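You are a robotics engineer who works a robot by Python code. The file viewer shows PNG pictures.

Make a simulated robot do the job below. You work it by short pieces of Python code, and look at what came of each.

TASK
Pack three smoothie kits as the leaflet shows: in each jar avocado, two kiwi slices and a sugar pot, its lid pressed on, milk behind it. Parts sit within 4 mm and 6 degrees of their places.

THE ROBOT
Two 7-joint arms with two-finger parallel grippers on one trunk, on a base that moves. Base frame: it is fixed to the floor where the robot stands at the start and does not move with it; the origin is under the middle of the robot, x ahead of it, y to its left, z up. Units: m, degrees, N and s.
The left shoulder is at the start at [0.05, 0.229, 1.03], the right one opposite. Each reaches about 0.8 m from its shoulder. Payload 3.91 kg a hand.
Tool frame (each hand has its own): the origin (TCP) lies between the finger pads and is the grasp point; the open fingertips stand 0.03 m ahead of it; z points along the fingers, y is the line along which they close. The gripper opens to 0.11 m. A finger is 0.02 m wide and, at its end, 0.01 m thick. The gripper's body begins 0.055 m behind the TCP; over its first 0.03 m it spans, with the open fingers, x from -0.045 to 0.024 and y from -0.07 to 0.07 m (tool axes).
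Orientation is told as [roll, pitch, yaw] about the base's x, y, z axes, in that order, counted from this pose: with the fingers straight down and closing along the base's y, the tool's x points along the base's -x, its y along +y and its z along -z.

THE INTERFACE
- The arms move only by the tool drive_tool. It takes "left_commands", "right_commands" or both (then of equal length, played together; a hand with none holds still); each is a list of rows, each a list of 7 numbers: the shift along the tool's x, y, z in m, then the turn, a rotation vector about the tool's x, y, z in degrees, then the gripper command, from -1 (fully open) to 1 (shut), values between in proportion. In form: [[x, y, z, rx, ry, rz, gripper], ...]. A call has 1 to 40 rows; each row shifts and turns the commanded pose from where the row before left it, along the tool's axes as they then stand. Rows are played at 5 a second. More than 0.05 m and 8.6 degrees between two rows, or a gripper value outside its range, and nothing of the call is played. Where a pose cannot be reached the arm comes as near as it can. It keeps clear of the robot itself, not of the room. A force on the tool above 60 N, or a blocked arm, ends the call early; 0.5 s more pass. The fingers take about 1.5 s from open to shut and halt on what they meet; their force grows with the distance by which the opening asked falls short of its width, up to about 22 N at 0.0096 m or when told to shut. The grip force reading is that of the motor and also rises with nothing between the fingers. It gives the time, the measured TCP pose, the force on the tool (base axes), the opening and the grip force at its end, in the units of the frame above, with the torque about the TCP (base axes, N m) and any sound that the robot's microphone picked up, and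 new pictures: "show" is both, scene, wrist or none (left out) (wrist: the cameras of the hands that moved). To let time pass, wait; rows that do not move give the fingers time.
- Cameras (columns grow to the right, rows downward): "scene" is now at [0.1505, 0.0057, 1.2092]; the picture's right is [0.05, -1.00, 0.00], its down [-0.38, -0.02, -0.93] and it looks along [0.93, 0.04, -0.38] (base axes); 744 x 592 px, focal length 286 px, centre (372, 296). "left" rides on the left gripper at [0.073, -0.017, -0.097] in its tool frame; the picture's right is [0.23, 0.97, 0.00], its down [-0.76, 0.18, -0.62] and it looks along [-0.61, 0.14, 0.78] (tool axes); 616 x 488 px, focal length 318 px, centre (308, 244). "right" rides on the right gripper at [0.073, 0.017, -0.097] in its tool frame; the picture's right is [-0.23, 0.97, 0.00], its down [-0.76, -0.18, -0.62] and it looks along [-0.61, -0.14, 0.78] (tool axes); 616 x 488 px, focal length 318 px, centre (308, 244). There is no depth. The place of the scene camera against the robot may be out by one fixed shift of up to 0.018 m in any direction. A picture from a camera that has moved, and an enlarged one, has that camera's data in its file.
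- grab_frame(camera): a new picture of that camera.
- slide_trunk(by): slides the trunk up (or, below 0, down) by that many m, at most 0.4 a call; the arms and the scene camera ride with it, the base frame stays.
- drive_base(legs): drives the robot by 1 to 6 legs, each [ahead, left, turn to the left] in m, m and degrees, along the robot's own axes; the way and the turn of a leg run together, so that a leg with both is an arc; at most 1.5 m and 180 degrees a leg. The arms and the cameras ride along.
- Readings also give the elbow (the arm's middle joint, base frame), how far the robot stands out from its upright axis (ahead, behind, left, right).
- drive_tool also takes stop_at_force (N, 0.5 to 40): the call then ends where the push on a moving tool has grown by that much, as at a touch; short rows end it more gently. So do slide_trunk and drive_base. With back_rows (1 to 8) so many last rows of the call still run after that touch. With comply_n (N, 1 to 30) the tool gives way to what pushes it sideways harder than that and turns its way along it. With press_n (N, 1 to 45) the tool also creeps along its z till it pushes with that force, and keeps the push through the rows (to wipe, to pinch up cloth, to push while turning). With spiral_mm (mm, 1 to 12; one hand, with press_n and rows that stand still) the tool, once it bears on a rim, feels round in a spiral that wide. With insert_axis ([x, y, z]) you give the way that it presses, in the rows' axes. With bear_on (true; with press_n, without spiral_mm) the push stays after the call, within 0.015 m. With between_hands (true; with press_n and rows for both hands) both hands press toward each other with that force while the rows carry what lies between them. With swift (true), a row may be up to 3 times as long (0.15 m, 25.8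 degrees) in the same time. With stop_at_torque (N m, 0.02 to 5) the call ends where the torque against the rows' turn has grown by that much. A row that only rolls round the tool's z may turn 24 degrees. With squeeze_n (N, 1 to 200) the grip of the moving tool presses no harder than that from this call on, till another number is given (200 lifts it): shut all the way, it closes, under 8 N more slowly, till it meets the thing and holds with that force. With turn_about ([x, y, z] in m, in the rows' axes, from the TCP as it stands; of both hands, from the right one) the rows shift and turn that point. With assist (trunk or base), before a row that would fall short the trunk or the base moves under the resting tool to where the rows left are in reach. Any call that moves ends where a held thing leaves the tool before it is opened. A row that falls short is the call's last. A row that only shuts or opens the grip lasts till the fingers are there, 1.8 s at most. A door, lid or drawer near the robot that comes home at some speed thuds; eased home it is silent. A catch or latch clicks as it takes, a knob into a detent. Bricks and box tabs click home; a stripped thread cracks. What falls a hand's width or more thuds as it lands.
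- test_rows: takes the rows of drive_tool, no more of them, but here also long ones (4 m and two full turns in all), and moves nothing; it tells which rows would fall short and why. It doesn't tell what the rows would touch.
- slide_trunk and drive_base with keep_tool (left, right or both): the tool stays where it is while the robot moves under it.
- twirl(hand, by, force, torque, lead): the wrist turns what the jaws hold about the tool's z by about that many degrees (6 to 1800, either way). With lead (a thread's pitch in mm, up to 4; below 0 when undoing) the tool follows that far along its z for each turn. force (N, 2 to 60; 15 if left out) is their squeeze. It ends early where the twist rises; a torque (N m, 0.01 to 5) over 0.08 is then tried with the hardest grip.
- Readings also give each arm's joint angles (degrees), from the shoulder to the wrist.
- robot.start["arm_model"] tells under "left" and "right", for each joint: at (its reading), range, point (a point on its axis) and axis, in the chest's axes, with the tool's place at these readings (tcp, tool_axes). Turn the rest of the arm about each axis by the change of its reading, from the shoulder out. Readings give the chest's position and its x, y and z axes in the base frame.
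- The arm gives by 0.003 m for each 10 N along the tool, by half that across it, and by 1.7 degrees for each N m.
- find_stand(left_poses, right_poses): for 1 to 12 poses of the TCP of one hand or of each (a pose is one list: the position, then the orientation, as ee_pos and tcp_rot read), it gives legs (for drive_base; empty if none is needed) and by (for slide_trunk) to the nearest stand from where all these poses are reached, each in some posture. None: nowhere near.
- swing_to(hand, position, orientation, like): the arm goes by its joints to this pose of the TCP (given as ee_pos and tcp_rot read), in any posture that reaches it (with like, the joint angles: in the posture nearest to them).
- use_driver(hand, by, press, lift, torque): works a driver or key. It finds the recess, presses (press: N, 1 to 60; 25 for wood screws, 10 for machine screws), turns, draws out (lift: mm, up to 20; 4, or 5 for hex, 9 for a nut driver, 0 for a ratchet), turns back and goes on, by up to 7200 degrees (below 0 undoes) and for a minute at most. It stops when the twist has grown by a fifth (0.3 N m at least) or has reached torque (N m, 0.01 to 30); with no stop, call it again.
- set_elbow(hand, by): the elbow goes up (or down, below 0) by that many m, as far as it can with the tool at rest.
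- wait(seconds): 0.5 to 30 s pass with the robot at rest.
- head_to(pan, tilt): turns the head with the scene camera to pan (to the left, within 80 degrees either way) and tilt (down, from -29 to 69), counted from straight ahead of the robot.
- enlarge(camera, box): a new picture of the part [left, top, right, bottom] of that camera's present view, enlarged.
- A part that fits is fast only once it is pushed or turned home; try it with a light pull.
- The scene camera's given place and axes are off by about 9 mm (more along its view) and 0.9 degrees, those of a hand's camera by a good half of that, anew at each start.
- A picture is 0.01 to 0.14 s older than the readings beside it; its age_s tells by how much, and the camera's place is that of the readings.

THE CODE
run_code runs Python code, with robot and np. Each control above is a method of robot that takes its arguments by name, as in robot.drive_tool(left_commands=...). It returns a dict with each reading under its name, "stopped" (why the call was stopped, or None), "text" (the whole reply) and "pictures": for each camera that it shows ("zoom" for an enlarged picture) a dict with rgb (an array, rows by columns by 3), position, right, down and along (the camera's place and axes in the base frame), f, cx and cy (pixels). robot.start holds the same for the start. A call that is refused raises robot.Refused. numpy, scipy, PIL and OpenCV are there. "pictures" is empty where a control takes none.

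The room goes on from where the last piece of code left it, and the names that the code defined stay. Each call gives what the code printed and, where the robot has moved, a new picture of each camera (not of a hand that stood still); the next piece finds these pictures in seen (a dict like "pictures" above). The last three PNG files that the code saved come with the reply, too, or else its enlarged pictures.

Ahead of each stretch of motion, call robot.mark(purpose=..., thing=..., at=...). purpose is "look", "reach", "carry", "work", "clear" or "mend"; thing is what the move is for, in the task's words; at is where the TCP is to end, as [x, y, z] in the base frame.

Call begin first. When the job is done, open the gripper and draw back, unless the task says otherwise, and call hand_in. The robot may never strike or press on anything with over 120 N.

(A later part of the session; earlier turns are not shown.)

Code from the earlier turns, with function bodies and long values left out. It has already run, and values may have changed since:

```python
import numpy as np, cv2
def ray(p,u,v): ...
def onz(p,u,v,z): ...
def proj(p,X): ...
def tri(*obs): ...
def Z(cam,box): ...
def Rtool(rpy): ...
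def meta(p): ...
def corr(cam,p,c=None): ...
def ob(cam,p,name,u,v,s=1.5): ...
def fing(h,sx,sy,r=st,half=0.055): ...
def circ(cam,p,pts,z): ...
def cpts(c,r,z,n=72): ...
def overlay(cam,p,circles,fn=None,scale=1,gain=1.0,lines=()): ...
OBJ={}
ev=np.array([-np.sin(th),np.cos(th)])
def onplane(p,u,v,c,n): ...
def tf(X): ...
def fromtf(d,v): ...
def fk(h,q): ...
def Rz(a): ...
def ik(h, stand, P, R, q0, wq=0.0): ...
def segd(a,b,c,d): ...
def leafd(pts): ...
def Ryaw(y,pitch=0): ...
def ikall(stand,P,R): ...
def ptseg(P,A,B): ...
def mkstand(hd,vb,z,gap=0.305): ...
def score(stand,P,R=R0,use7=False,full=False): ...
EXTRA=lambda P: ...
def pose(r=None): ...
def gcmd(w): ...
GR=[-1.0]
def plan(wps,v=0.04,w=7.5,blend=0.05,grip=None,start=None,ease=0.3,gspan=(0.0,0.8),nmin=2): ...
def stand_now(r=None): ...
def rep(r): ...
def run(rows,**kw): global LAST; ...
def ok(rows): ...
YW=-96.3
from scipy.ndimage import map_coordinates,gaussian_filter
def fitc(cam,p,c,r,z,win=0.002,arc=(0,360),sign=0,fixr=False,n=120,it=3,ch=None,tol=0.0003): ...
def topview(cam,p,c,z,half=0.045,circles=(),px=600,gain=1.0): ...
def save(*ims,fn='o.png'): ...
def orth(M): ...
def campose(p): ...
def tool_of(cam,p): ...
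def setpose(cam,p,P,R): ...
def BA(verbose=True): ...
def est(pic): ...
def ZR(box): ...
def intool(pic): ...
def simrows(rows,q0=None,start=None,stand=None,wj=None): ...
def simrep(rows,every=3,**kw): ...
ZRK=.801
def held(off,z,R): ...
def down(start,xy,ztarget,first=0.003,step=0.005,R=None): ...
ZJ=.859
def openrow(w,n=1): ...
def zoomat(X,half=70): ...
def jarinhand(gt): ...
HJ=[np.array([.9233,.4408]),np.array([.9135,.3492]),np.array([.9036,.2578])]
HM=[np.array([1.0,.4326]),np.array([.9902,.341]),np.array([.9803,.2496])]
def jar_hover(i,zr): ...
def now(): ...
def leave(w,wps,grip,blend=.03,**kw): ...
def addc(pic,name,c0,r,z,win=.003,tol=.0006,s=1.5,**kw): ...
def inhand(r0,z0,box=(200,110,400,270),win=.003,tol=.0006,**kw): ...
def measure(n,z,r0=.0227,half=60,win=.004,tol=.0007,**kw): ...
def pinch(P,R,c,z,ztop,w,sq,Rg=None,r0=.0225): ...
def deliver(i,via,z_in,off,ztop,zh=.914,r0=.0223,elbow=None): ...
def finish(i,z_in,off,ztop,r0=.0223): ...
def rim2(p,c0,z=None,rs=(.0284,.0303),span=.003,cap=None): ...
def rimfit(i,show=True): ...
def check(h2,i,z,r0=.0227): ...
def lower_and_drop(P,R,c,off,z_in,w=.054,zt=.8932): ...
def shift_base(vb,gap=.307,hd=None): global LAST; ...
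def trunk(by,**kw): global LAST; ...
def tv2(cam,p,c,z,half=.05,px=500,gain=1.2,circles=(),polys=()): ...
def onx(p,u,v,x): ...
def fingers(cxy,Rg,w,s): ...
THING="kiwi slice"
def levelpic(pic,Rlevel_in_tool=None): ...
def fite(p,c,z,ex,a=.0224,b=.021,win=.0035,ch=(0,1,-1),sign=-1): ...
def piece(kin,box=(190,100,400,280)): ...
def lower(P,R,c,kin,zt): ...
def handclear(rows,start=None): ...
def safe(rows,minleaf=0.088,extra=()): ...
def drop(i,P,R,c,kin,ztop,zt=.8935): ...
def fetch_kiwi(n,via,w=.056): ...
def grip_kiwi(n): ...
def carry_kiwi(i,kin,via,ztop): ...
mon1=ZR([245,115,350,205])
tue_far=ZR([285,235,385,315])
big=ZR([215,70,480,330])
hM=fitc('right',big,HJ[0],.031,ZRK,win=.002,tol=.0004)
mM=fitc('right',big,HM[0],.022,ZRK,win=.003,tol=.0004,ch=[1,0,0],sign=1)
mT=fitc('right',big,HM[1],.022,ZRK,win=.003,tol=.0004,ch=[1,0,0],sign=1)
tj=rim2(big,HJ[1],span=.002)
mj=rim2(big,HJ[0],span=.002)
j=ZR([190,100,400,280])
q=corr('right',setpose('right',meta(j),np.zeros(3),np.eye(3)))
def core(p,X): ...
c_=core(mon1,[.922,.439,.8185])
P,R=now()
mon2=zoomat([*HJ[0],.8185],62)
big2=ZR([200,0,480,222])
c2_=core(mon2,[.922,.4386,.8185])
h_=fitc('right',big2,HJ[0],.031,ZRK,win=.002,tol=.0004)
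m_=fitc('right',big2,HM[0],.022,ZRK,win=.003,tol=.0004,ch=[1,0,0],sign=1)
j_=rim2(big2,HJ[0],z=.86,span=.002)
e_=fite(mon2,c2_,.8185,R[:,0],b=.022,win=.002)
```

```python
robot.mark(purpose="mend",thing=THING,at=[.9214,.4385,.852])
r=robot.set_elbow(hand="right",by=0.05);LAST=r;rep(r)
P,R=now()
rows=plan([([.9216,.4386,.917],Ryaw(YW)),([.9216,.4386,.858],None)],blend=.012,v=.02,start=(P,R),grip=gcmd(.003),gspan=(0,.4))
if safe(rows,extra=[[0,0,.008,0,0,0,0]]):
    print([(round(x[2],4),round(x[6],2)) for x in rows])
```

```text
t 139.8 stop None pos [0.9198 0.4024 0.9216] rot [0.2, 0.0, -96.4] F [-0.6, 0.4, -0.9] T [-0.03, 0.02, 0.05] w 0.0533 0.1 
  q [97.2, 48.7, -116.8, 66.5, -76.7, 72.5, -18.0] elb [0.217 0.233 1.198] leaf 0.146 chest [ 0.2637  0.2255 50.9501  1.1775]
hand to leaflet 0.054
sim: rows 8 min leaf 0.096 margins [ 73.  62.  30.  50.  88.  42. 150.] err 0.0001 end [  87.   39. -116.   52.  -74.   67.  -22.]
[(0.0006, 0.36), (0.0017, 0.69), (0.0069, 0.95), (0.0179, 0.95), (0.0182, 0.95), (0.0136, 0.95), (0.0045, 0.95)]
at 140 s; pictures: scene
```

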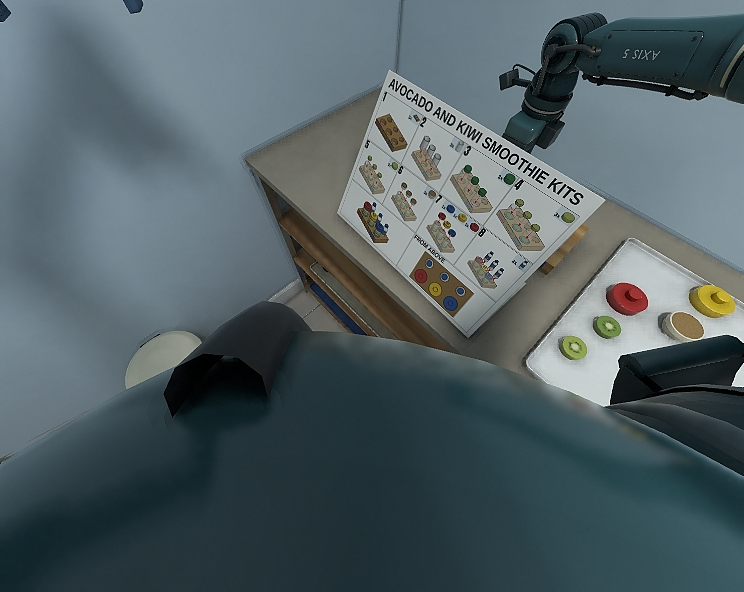

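```python
r=run(plan([([.9216,.4386,.908],Ryaw(YW))],v=.012,start=(P,R),grip=gcmd(.003),gspan=(0,.3)),squeeze_n=10)
if r['right_grip_width']<.012:
    P,R=now()
    r=run(plan([([.9216,.4386,.858],Ryaw(YW))],v=.015,start=(P,R)))
    P,R=now();n0=ZR([235,140,365,250])
    r=run(down((P,R),P[:2],.846,first=.0015,step=.0015),stop_at_force=1.5)
    n1=ZR([235,140,365,250]);save(np.clip(n0['rgb']*1.4,0,255).astype(np.uint8),np.clip(n1['rgb']*1.4,0,255).astype(np.uint8))
```

```text
t 141.5 stop None pos [0.9204 0.438  0.9087] rot [-0.1, -0.3, -96.1] F [0.6, 0.5, -0.6] T [0.02, 0.02, 0.0] w 0.0221 0.0 
  q [93.4, 41.5, -115.2, 57.5, -75.0, 72.5, -19.9] elb [0.208 0.275 1.184] leaf 0.131 chest [ 0.2637  0.2255 50.9501  1.1776]
  * right joints allow a turn about the tool's z of : [200.0, -150.0]
at 142 s; pictures: scene, right
```

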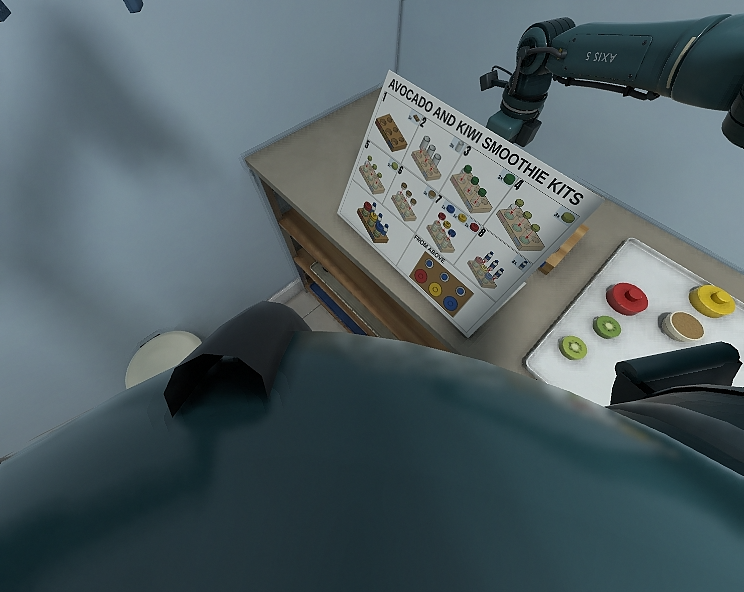

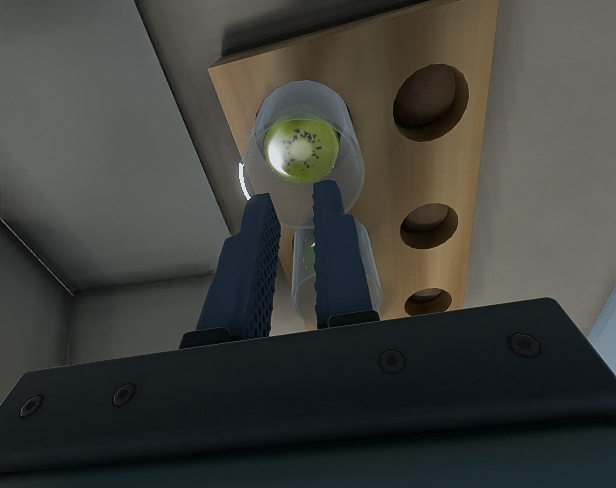

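```python
P,R=now()
r=run(plan([([.9222,.439,.886],Ryaw(YW))],v=.008,start=(P,R)),stop_at_force=2.5)
if r['right_grip_width']<.010 and r['stopped'] is None:
    P,R=now()
    r=run(plan([([.9218,.4388,.858],Ryaw(YW))],v=.012,start=(P,R)))
    P,R=now();n0=ZR([235,140,365,250])
    r=run(down((P,R),P[:2],.846,first=.0015,step=.0015),stop_at_force=1.5)
    n1=ZR([235,140,365,250]);save(np.clip(n0['rgb']*1.4,0,255).astype(np.uint8),np.clip(n1['rgb']*1.4,0,255).astype(np.uint8))
```

```text
t 143.8 stop None pos [0.9241 0.4386 0.8859] rot [-0.1, -0.3, -96.0] F [-0.5, -0.1, 0.0] T [-0.02, 0.03, -0.04] w 0.0036 0.0 
  q [90.1, 39.8, -114.7, 53.7, -74.7, 70.7, -21.9] elb [0.203 0.281 1.171] leaf 0.117 chest [ 0.2637  0.2255 50.9501  1.1776]
  * right joints allow a turn about the tool's z of : [200.0, -150.0]
t 145.3 stop None pos [0.9195 0.4393 0.8574] rot [0.2, 0.1, -96.5] F [0.4, -0.2, -0.8] T [0.0, 0.02, -0.02] w 0.0036 0.1 
  q [87.9, 38.7, -117.0, 52.9, -73.5, 66.5, -21.4] elb [0.201 0.29  1.16 ] leaf 0.1 chest [ 0.2643  0.2249 50.9501  1.1779]
  * right joints allow a turn about the tool's z of : [200.0, -150.0]
t 146.9 stop stopped in row 6 (right hand): the force on the tool changed by as much as was asked; the commanded pose now lies on the row's line, as far along as the tool got pos [0.9212 0.4396 0.851 ] rot [0.2, 0.1, -96.5] F [-0.6, 1.0, 0.3] T [0.01, 0.01, 0.01] w 0.0036 0.1 
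  q [87.0, 38.3, -116.9, 52.1, -73.4, 66.0, -21.7] elb [0.203 0.288 1.158] leaf 0.098 chest [ 0.2642  0.2249 50.9501  1.1779]
  * right joints allow a turn about the tool's z of : [200.0, -150.0]
  * stopped in row 6 (right hand) : the force on the tool changed by as much as was asked; the commanded pose now lies on the row's line, as far along as the tool got
at 147 s; pictures: scene, right, o.png
```

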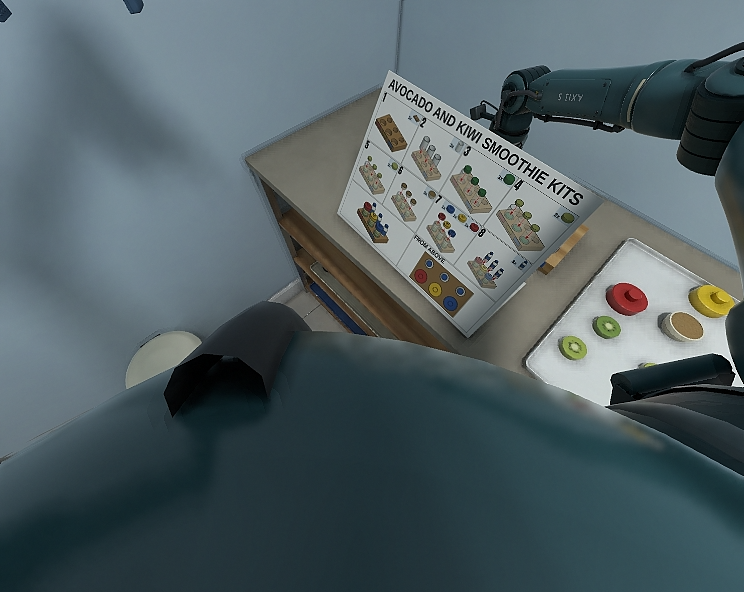

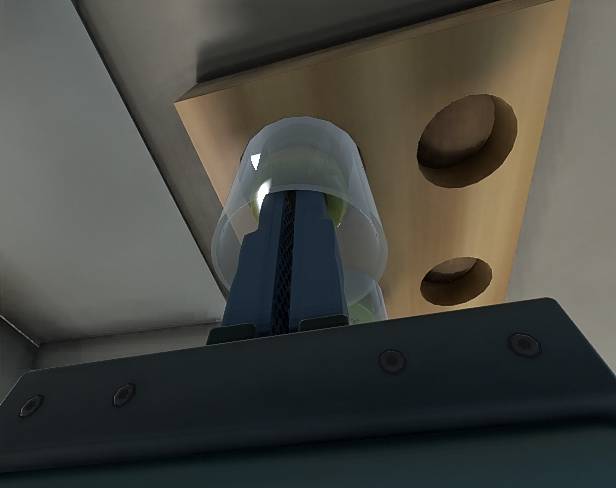

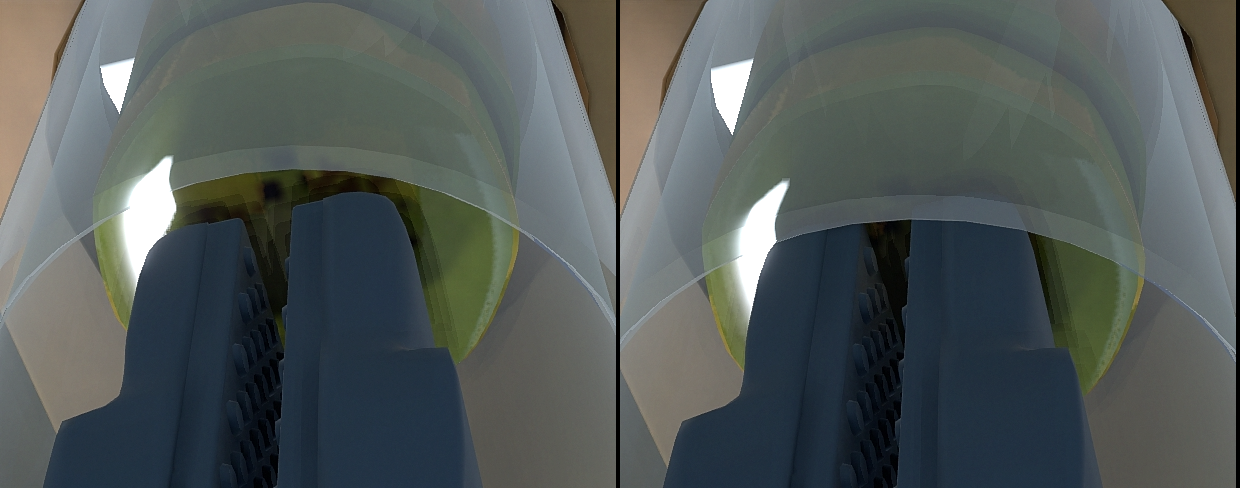

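```python
def slice_off(i,z,guess):
    b=ZR([215,95,385,255]);P,R=est(b)
    h_=fitc('right',b,HJ[i],.031,ZRK,win=.002,tol=.0004,fixr=True,arc=(-30,200));j_=rim2(b,HJ[i],z=.86,span=.002)
    s_=fitc('right',b,h_[0]+guess,.0224,z,win=.0025,tol=.0005,fixr=True,ch=[0,1,-1],sign=-1,arc=(-50,215))
    print('slice-hole',((s_[0]-h_[0])*1000).round(1),'jar-hole',((j_[0]-h_[0])*1000).round(1),'hand-hole',((P[:2]-h_[0])*1000).round(1),s_[2],h_[2],j_[2])
    return overlay('right',b,[(s_[0],.0224,z),(h_[0],.031,ZRK)],gain=1.5)
ia=slice_off(0,.818,np.array([-.002,-.002]))
P,R=now()
mv=lambda d:[*map(float,R.T@np.array(d)),0,0,0,GR[0]]
r=run([mv([0,0,-.001]),mv([.0009,.0009,0]),mv([.0009,.0009,0]),mv([.0008,.0008,0]),mv([0,0,0]),mv([0,0,0])])
ib=slice_off(0,.818,np.array([-.001,-.001]));save(ia,ib)
```

```text
slice-hole [-0.4  1.8] jar-hole [-0.6 -0.2] hand-hole [-2.9 -1. ] 0.67 0.82 0.37
t 148.2 stop None pos [0.923  0.4417 0.8504] rot [0.2, 0.1, -96.6] F [0.1, 0.0, 0.2] T [0.0, -0.03, -0.02] w 0.0036 0.0 
  q [86.6, 37.6, -116.5, 50.4, -73.1, 66.3, -22.6] elb [0.198 0.292 1.157] leaf 0.096 chest [ 0.2642  0.2249 50.9501  1.178 ]
  * left_mean force : [0.0, 0.25, -0.54]
  * right_mean force : [0.15, 0.05, 0.39]
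  * right joints allow a turn about the tool's z of : [200.0, -150.0]
slice-hole [0.7 1.1] jar-hole [-0.7 -0.1] hand-hole [-0.4  0.6] 0.68 0.84 0.41
at 148 s; pictures: scene, o.png
```

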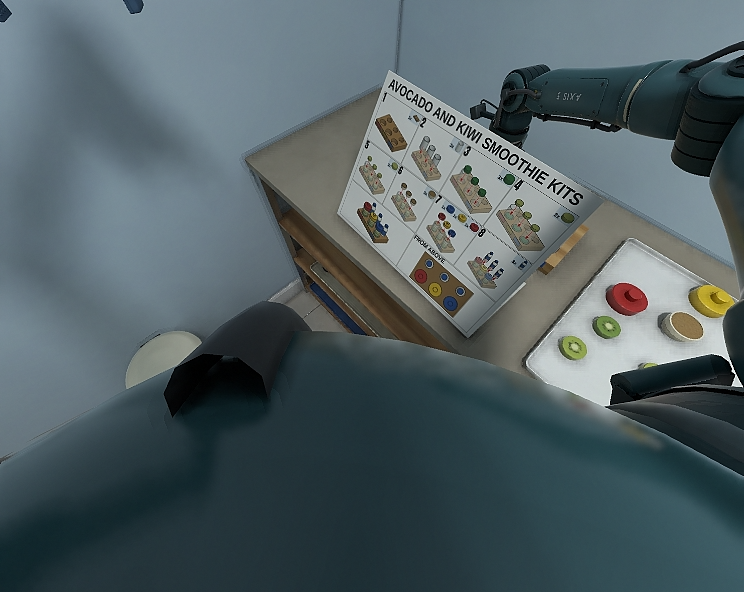

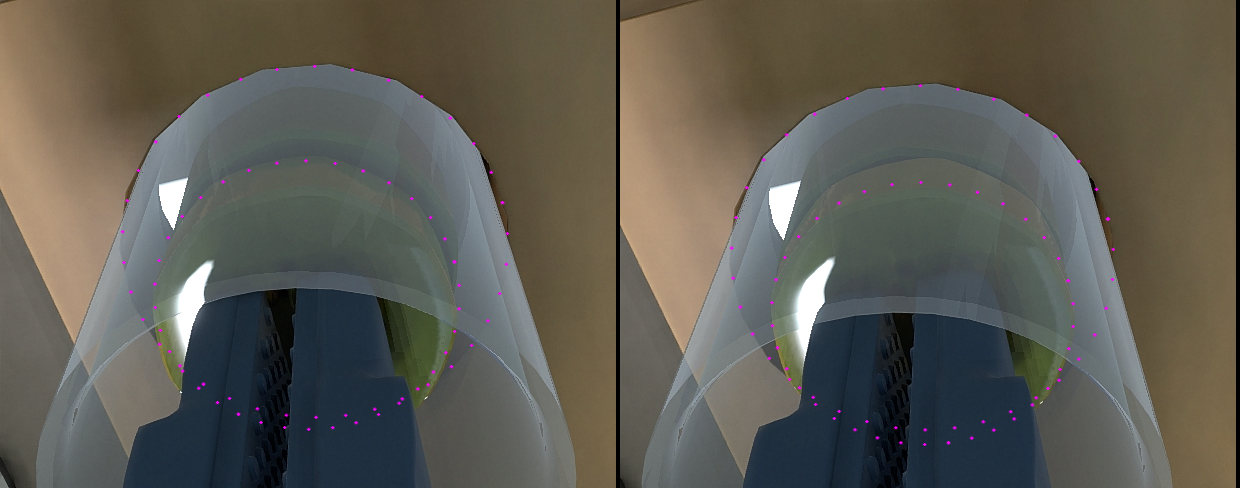

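```python
robot.mark(purpose="reach",thing=THING,at=[*OBJ['k3'][:2],.81])
P,R=now()
r=run(plan([([P[0],P[1],.92],Ryaw(YW)),([*(P[:2]-.038*ev),.92],None)],blend=.012,v=.022,start=(P,R),grip=gcmd(.056),gspan=(.7,.9)),squeeze_n=200)
def fromabove(i,z,guess=(0,0)):
    m=zoomat([*HJ[i],z],62);b=ZR([180,0,480,238]);P,R=est(b)
    h_=fitc('right',b,HJ[i],.031,ZRK,win=.002,tol=.0004,fixr=True);j_=rim2(b,HJ[i],z=.86,span=.002);c_=core(m,[*(h_[0]+guess),z])
    print('hole',h_,'core-hole',((c_-h_[0])*1000).round(1),'jar-hole',((j_[0]-h_[0])*1000).round(1))
    return np.hstack([overlay('right',m,[(h_[0],.031,ZRK),(c_,.0062,z)],gain=1.3),topview('right',m,h_[0],z,half=.035,circles=[(h_[0],.0005),(h_[0],.0224)],gain=1.3,px=488)])
save(fromabove(0,.8185))
```

```text
t 150.0 stop None pos [0.9189 0.4038 0.9216] rot [-0.2, 0.4, -96.5] F [0.1, 0.0, 0.3] T [-0.01, 0.01, 0.0] w 0.0556 0.0 
  q [97.2, 48.9, -116.8, 66.6, -76.4, 72.2, -18.1] elb [0.217 0.232 1.199] leaf 0.146 chest [ 0.2642  0.225  50.9545  1.178 ]
  * right joints allow a turn about the tool's z of : [190.0, -150.0]
hole (array([0.9229, 0.4409]), 0.031, np.float64(0.91)) core-hole [ 0.2 -0.6] jar-hole [-0.2  0.4]
at 150 s; pictures: scene, right, o.png
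```

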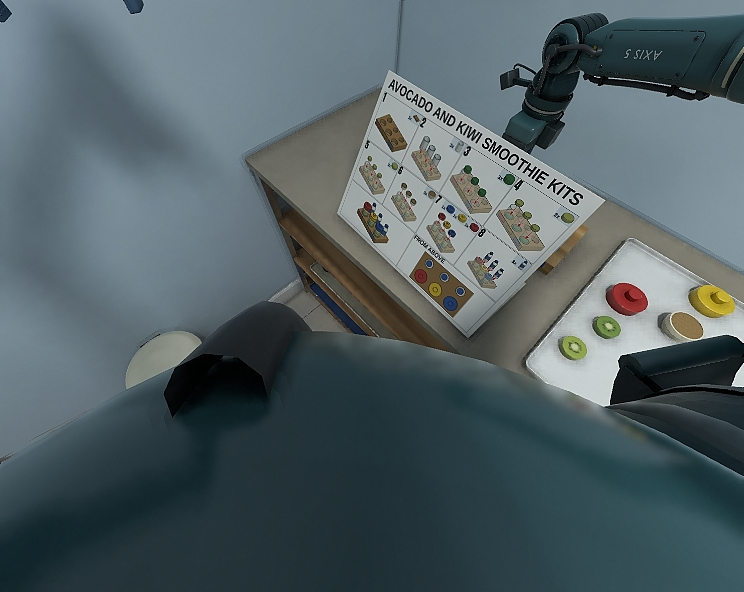

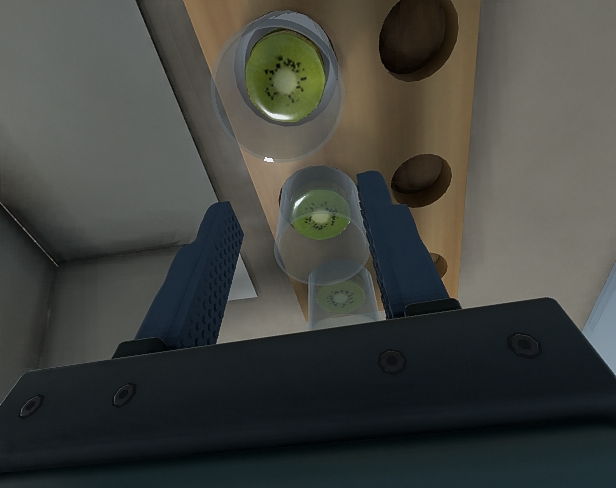

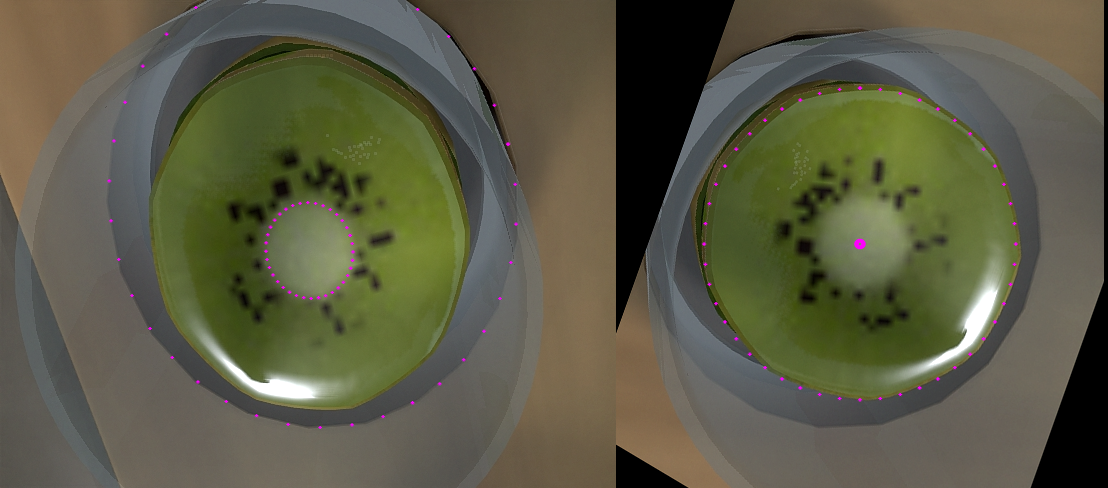

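```python
ZJ=.860
def fetch_kiwi(n,via,w=None,lift=True):
    robot.mark(purpose="reach",thing=THING,at=[*OBJ[n][:2],.81])
    P,R=now()
    rows=plan(([([P[0],P[1]-.004,.916],Ryaw(YW))] if lift else [])+via+[([*OBJ[n][:2],.84],Ryaw(YW))],blend=.035,start=(P,R),grip=gcmd(w) if w else None)
    if not safe(rows,extra=[[0,0,.015,0,0,0,0]]*2): print('NOT RUN');return
    r=run(rows)
    if r['stopped']: return
    return grip_kiwi(n)
def drop(i,P,R,c,kin,ztop,zt=.8945):
    e,z,im=lower(P,R,c,kin,zt)
    if .0012<np.linalg.norm(e)<.003:
        P,R=now();run([[*map(float,R.T@np.r_[-e,0]),0,0,0,GR[0]]])
        h=ZR([200,90,400,280]);P,R=est(h);c2=rim2(h,c,span=.0012);e=(P+R@kin)[:2]-c2[0];print('after trim',(e*1000).round(1));im=overlay('right',h,[(c2[0],.0303,ZJ),(c2[0],.0284,ZJ)],gain=1.3)
    if np.linalg.norm(e)<.0014 and z<.8985:
        run(openrow(.054)*2);h2=ZR([220,80,390,240]);DROPS.append(h2);save(im,np.clip(h2['rgb']*1.3,0,255).astype(np.uint8),check(h2,i,ztop,r0=.0223));return True
    save(im);print('NOT RELEASED');return False
DROPS=[]
def carry_kiwi(i,kin,via,ztop):
    tg=HJ[i]-(Ryaw(YW)@kin)[:2];robot.mark(purpose="carry",thing=THING,at=[*tg,.894]);P,R=now()
    rows=plan(via(P)+[([*tg,.921],Ryaw(YW)),([*tg,.91],None)],blend=.035,start=(P,R))
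    if not safe(rows,extra=[[0,0,.017,0,0,0,0]]): print('NOT RUN');return
    a=ZR([235,140,355,260])['rgb'];r=run(rows);b=ZR([235,140,355,260])['rgb']
    if r['stopped'] or r['right_grip_width']<.037: save(a,b);return
    P,R,c,h=rimfit(i,show=False);save(a,b,overlay('right',h,[(c,.0303,ZJ),(c,.0284,ZJ)],gain=1.3));return P,R,c
kin=fetch_kiwi('k3',[([*fromtf(.31,.22),.918],None),([*fromtf(.262,.17),.885],None)],lift=False)
if kin is not None: HOV=carry_kiwi(0,kin,lambda P:[([P[0]+.004,P[1],.86],Ryaw(YW)),([*fromtf(.32,.23),.921],None)],.8325)
```

```text
hand to leaflet 0.053
sim: rows 14 min leaf 0.146 margins [ 60.  33.  12.  31.  57.  34. 142.] err 0.0 end [ 106.  111. -135.  110. -107.   64.  -28.]
t 152.8 stop None pos [0.8132 0.0699 0.8365] rot [0.1, -0.2, -95.9] F [0.0, -0.9, 0.8] T [-0.01, -0.02, 0.03] w 0.0556 0.1 
  q [101.3, 112.8, -126.3, 112.2, -104.7, 68.3, -29.5] elb [ 0.104 -0.071  1.145] leaf 0.183 chest [ 0.2646  0.2254 50.9501  1.1757]
  * right joints allow a turn about the tool's z of : [220.0, -140.0]
k3 [0.8102 0.0761] 0.0222 0.022 0.9 vs model [0.6 1. ]
t 155.2 stop None pos [0.8094 0.0776 0.8113] rot [0.0, -0.1, -96.5] F [-0.3, 0.0, 1.3] T [0.01, 0.05, -0.03] w 0.0439 2.2 
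  q [92.4, 107.0, -126.2, 110.5, -104.0, 58.8, -24.8] elb [ 0.126 -0.053  1.164] leaf 0.178 chest [ 0.2646  0.2255 50.9501  1.1761]
  * right joints allow a turn about the tool's z of : [200.0, -140.0]
piece in tool [-0.0026 -0.0002  0.0249] moved mm [-1.1 -1.7  0. ] 0.0223 0.0214 0.88
hand to leaflet 0.054
sim: rows 15 min leaf 0.116 margins [ 71.  37.  23.  31.  60.  36. 144.] err 0.0 end [  88.   40. -108.   54.  -79.   74.  -21.]
t 158.5 stop None pos [0.9237 0.4447 0.9103] rot [-0.2, 0.0, -96.2] F [-0.2, 0.0, -1.0] T [-0.03, -0.03, 0.0] w 0.0402 2.4 
  q [90.6, 40.6, -109.1, 54.3, -78.2, 75.1, -20.9] elb [0.205 0.279 1.173] leaf 0.127 chest [ 0.2641  0.2243 50.9501  1.1766]
  * right joints allow a turn about the tool's z of : [190.0, -150.0]
[0.9238 0.445  0.9103] rim [0.9235 0.4408] 0.4
at 158 s; pictures: scene, right, o2.png, o.png
```

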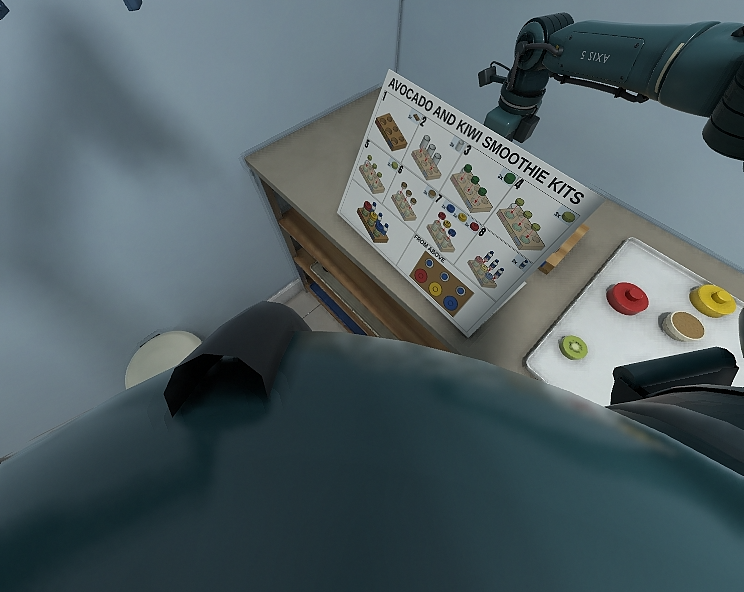

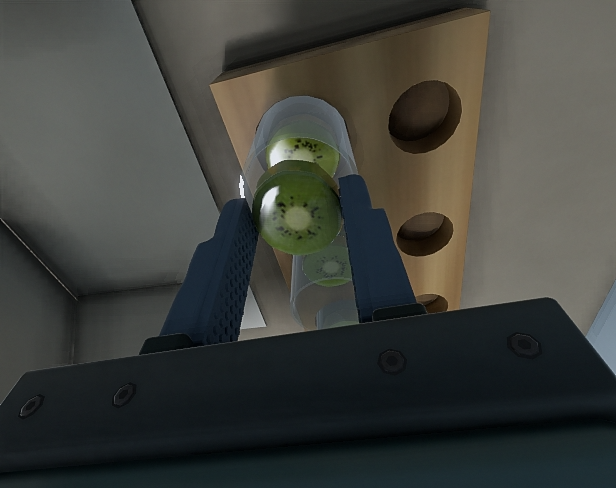

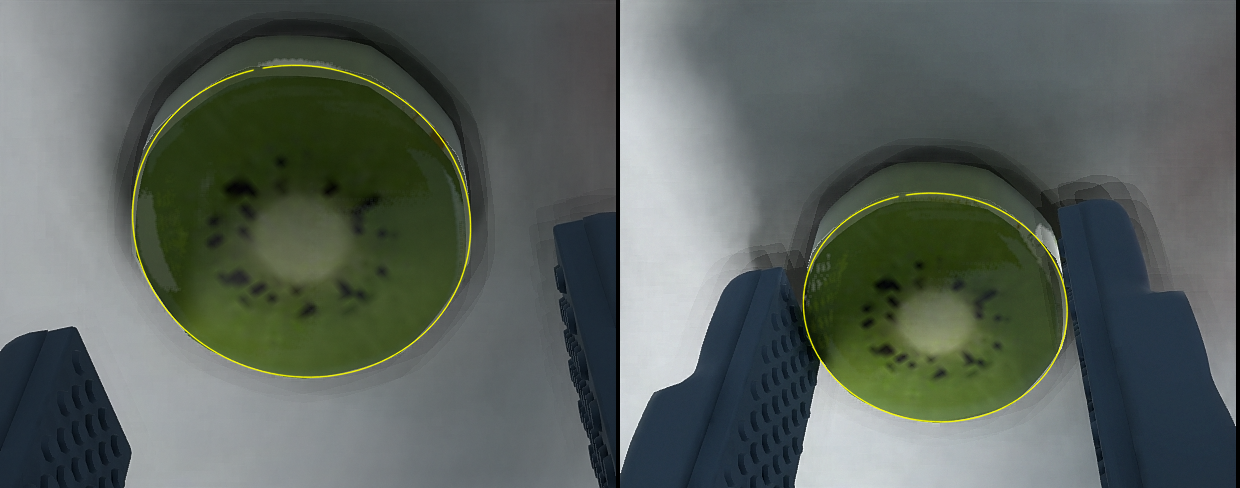

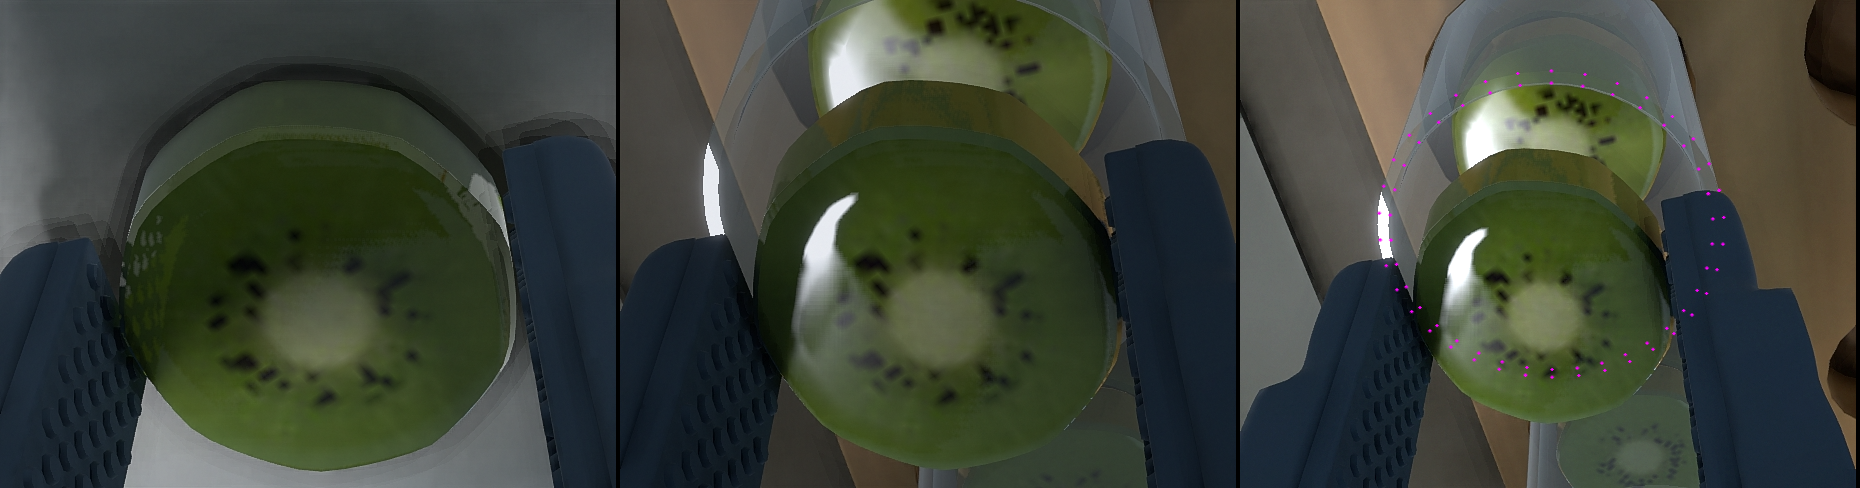

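```python
print(drop(0,*HOV,kin,.8325))
```

```text
t 159.6 stop None pos [0.9237 0.444  0.8942] rot [-0.2, -0.1, -96.2] F [0.4, 0.6, -0.1] T [-0.01, -0.01, 0.0] w 0.0402 1.9 
  q [88.9, 40.4, -109.2, 53.8, -78.5, 73.6, -21.1] elb [0.203 0.278 1.166] leaf 0.118 chest [ 0.2642  0.2244 50.9501  1.1765]
  * right joints allow a turn about the tool's z of : [190.0, -150.0]
rim (array([0.923 , 0.4414]), 0.0303, np.float64(0.48)) off mm [-0.   0.2] z 0.8945999555044535
t 160.4 stop None pos [0.9237 0.444  0.8942] rot [-0.1, -0.1, -96.2] F [-0.7, 0.2, 0.7] T [0.0, -0.01, 0.0] w 0.0542 0.1 
  q [88.9, 40.4, -109.2, 53.8, -78.5, 73.6, -21.1] elb [0.203 0.278 1.166] leaf 0.117 chest [ 0.2642  0.2244 50.9501  1.1765]
  * left_mean force : [-0.01, 0.15, -0.38]
  * right_mean force : [0.0, -0.42, -0.34]
  * right joints allow a turn about the tool's z of : [190.0, -150.0]
z 0.8305 piece-jar mm [-1.4 -2.3] piece-hole [-1.9 -2.4] 0.0223 0.92
z 0.8325 piece-jar mm [-1.  -1.3] piece-hole [-1.5 -1.4] 0.022 0.92
z 0.8345 piece-jar mm [-0.6 -0.3] piece-hole [-1.1 -0.5] 0.0217 0.92
True
at 160 s; pictures: scene, right, o.png
```

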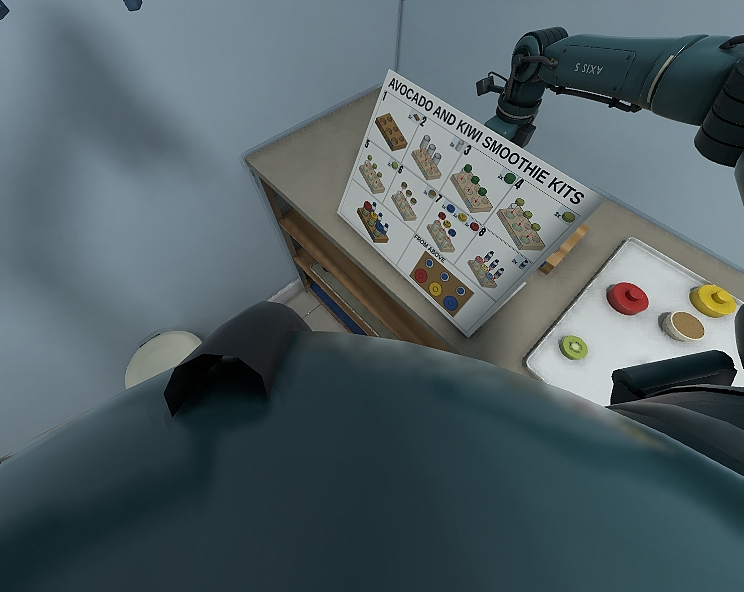

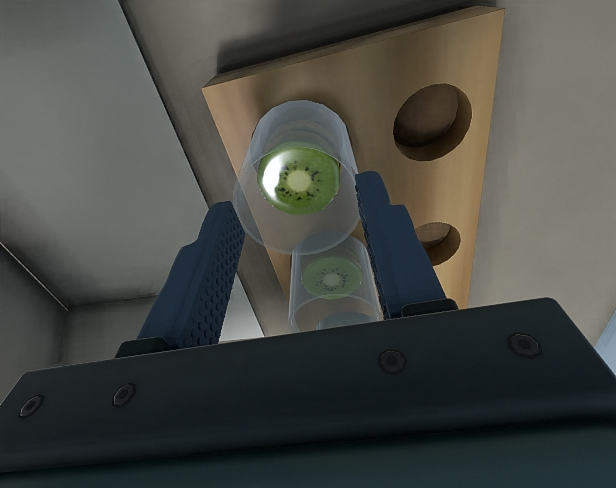

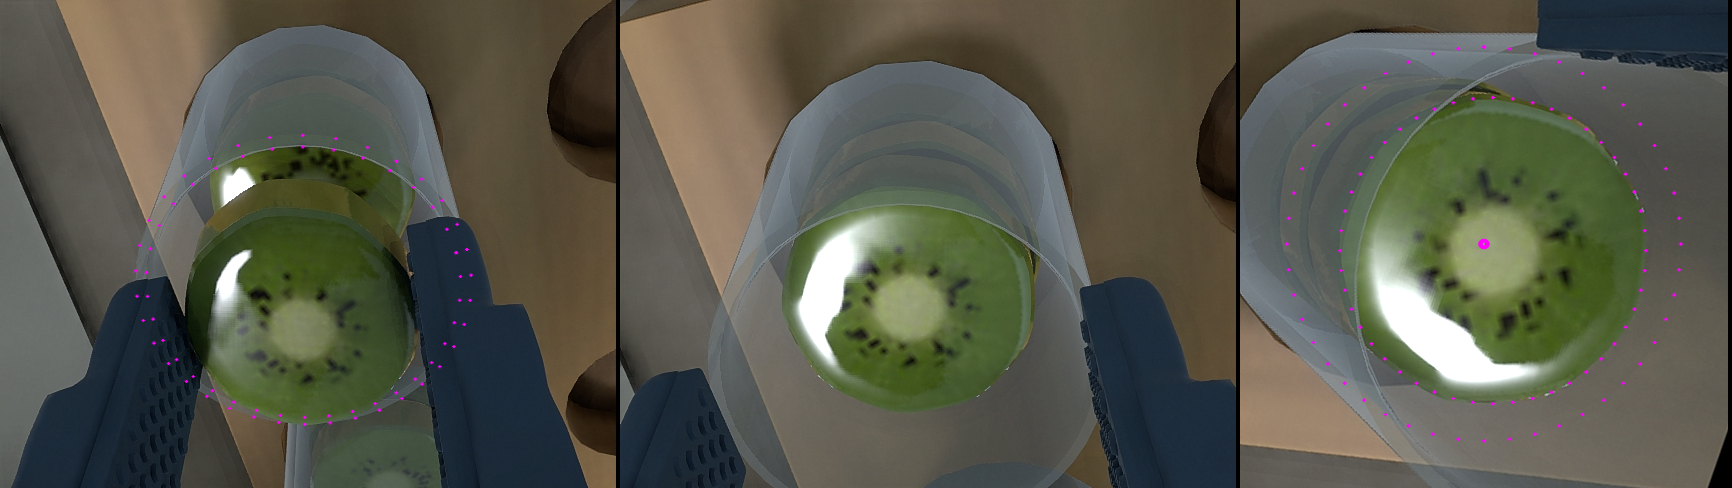

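```python
kin=fetch_kiwi('k2',[([*fromtf(.315,.24),.918],None),([*fromtf(.19,.175),.875],None)])
if kin is not None: HOV=carry_kiwi(1,kin,lambda P:[([P[0]+.004,P[1]-.002,.86],Ryaw(YW)),([*fromtf(.31,.2),.921],None)],.8325)
```

```text
hand to leaflet 0.036
sim: rows 17 min leaf 0.123 margins [ 68.  31.  13.  13.  46.  36. 147.] err 0.0001 end [  95.  109. -134.  127. -118.   61.   -7.]
t 164.6 stop None pos [0.7275 0.1085 0.8407] rot [-0.1, -0.1, -96.2] F [0.0, 0.2, 0.4] T [0.01, 0.03, 0.0] w 0.0542 0.1 
  q [92.6, 112.9, -125.9, 130.1, -113.7, 65.8, -10.4] elb [ 0.102 -0.075  1.162] leaf 0.139 chest [ 0.2637  0.2256 50.9501  1.1772]
  * right joints allow a turn about the tool's z of : [200.0, -160.0]
k2 [0.7264 0.1098] 0.0224 0.0221 0.99 vs model [0.8 0.5]
t 167.0 stop None pos [0.7239 0.1104 0.8081] rot [-0.1, 0.1, -96.4] F [0.6, 0.4, 0.2] T [0.0, -0.01, 0.01] w 0.044 3.0 
  q [83.0, 105.9, -126.2, 126.7, -117.4, 55.3, -3.9] elb [ 0.129 -0.05   1.18 ] leaf 0.139 chest [ 0.2646  0.2256 50.9501  1.1788]
  * right joints allow a turn about the tool's z of : [180.0, -170.0]
piece in tool [-0.0002  0.0003  0.0224] moved mm [ 0.3 -1.6  0. ] 0.0225 0.0212 0.88
hand to leaflet 0.035
sim: rows 15 min leaf 0.127 margins [ 79.  35.  22.  14.  48.  37. 143.] err 0.0 end [  87.   60. -104.   76.  -87.   74.  -17.]
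t 170.3 stop None pos [0.9152 0.3475 0.9097] rot [-0.1, -0.2, -96.2] F [0.3, -0.3, 0.3] T [-0.03, 0.02, -0.01] w 0.0407 2.3 
  q [88.5, 60.5, -102.5, 76.7, -87.5, 76.6, -16.8] elb [0.224 0.172 1.169] leaf 0.136 chest [ 0.2642  0.2258 50.9501  1.1772]
  * right joints allow a turn about the tool's z of : [190.0, -150.0]
[0.915  0.3476 0.9096] rim [0.9143 0.349 ] 0.44
at 170 s; pictures: scene, right, o2.png, o.png
```

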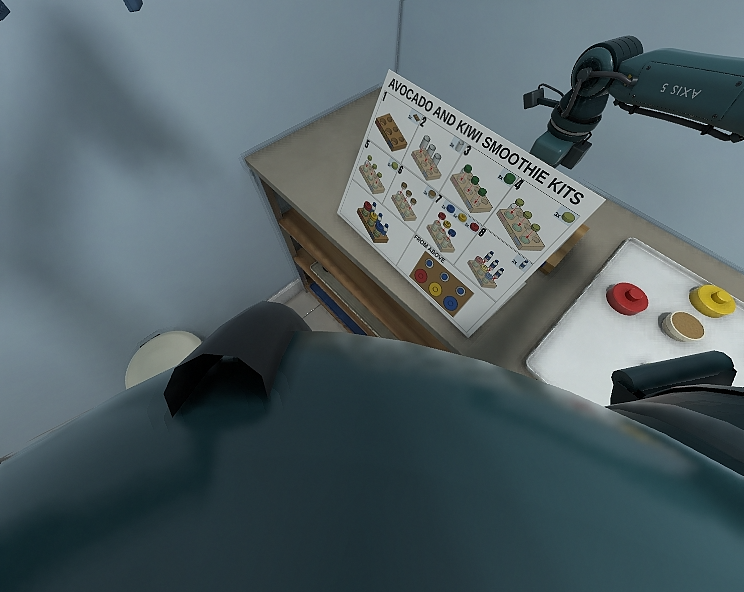

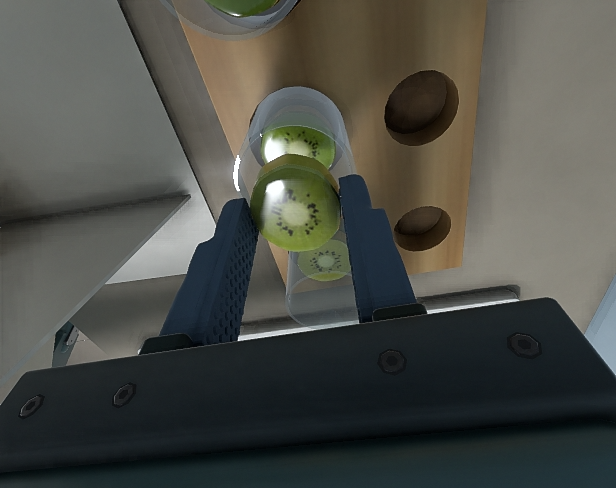

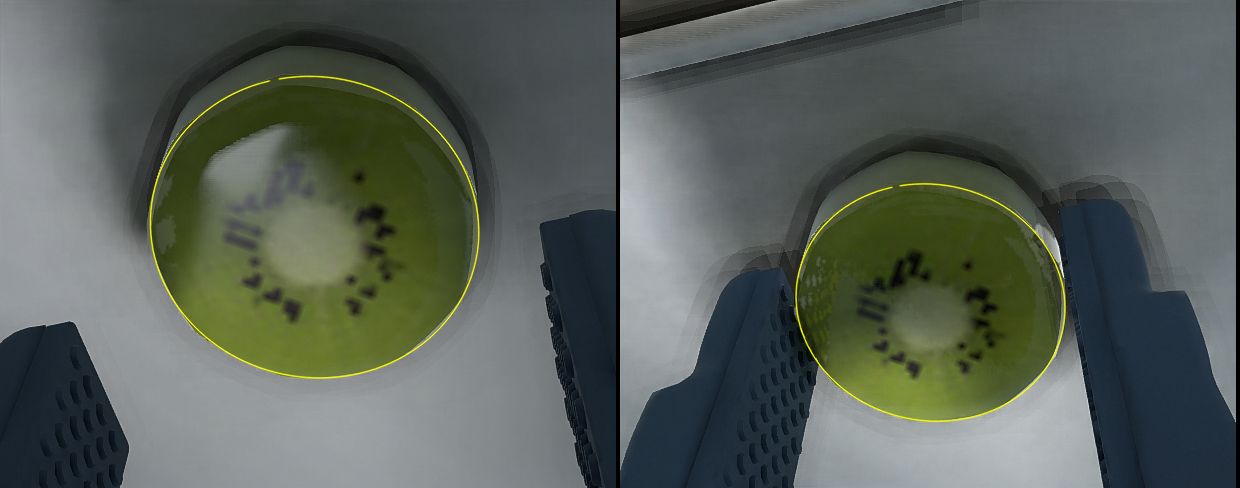

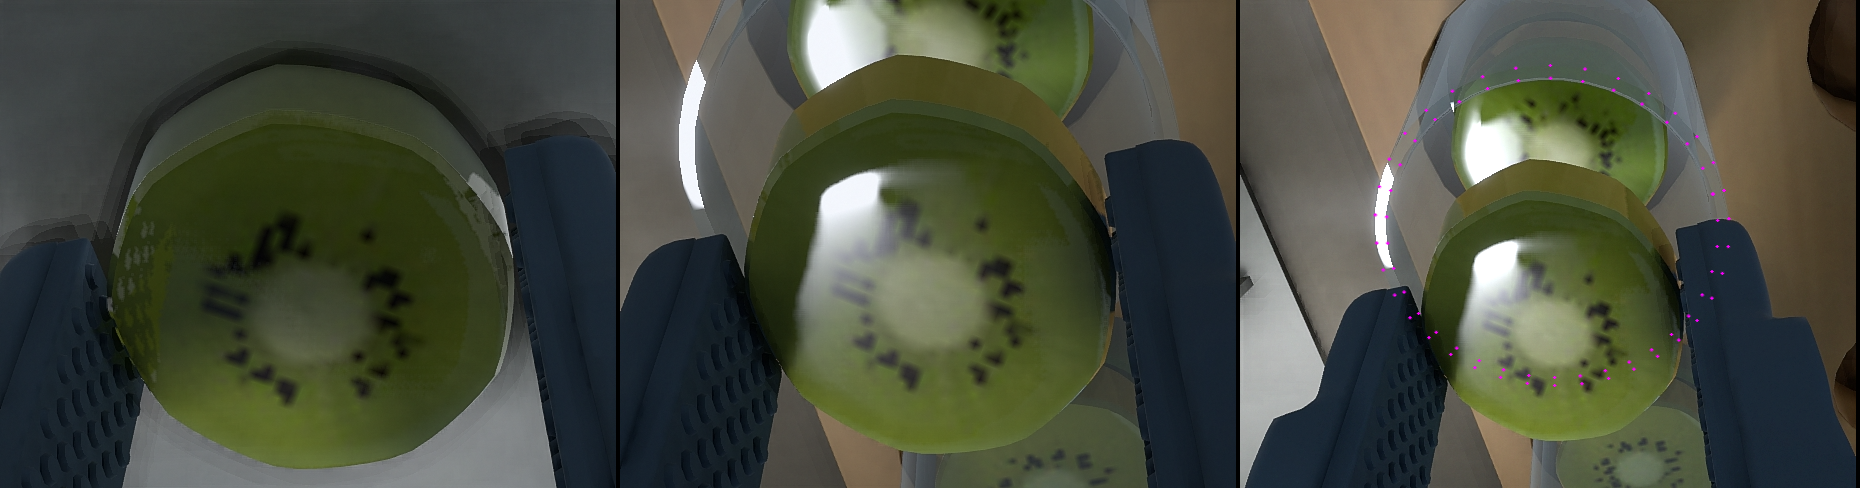

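```python
print(drop(1,*HOV,np.array([kin[0]-.0004,-.0004,.0245]),.8325))
```

```text
t 171.4 stop None pos [0.9147 0.3508 0.894 ] rot [-0.1, -0.3, -96.2] F [0.4, 0.1, 0.4] T [0.02, -0.02, 0.0] w 0.0407 2.7 
  q [86.8, 59.4, -102.7, 75.5, -87.7, 74.8, -16.8] elb [0.222 0.18  1.163] leaf 0.127 chest [ 0.2643  0.2258 50.9501  1.1772]
  * right joints allow a turn about the tool's z of : [190.0, -150.0]
rim (array([0.9149, 0.3493]), 0.0303, np.float64(0.45)) off mm [-0.8  1. ] z 0.894136392521123
t 171.9 stop None pos [0.9144 0.3507 0.895 ] rot [-0.1, -0.3, -96.2] F [0.0, 0.1, -0.3] T [0.03, 0.01, -0.01] w 0.0407 2.6 
  q [86.8, 59.4, -102.6, 75.4, -87.7, 74.8, -17.0] elb [0.222 0.18  1.163] leaf 0.128 chest [ 0.2643  0.2258 50.9501  1.1772]
  * right joints allow a turn about the tool's z of : [190.0, -150.0]
after trim [0.  1.2]
t 172.7 stop None pos [0.9145 0.3506 0.895 ] rot [-0.1, -0.3, -96.2] F [-0.7, -0.8, -0.8] T [0.0, 0.0, -0.03] w 0.0543 0.0 
  q [86.7, 59.5, -102.6, 75.4, -87.7, 74.8, -17.0] elb [0.222 0.18  1.163] leaf 0.128 chest [ 0.2643  0.2259 50.9501  1.1772]
  * left_mean force : [-0.16, -0.08, 0.1]
  * right_mean force : [-0.21, 0.04, -0.07]
  * right joints allow a turn about the tool's z of : [190.0, -150.0]
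z 0.8305 piece-jar mm [-0.1 -1.1] piece-hole [ 0.5 -0.9] 0.0222 0.95
z 0.8325 piece-jar mm [ 0.3 -0.2] piece-hole [0.9 0.1] 0.0219 0.95
z 0.8345 piece-jar mm [0.7 0.8] piece-hole [1.3 1. ] 0.0217 0.95
True
at 173 s; pictures: scene, right, o.png
```

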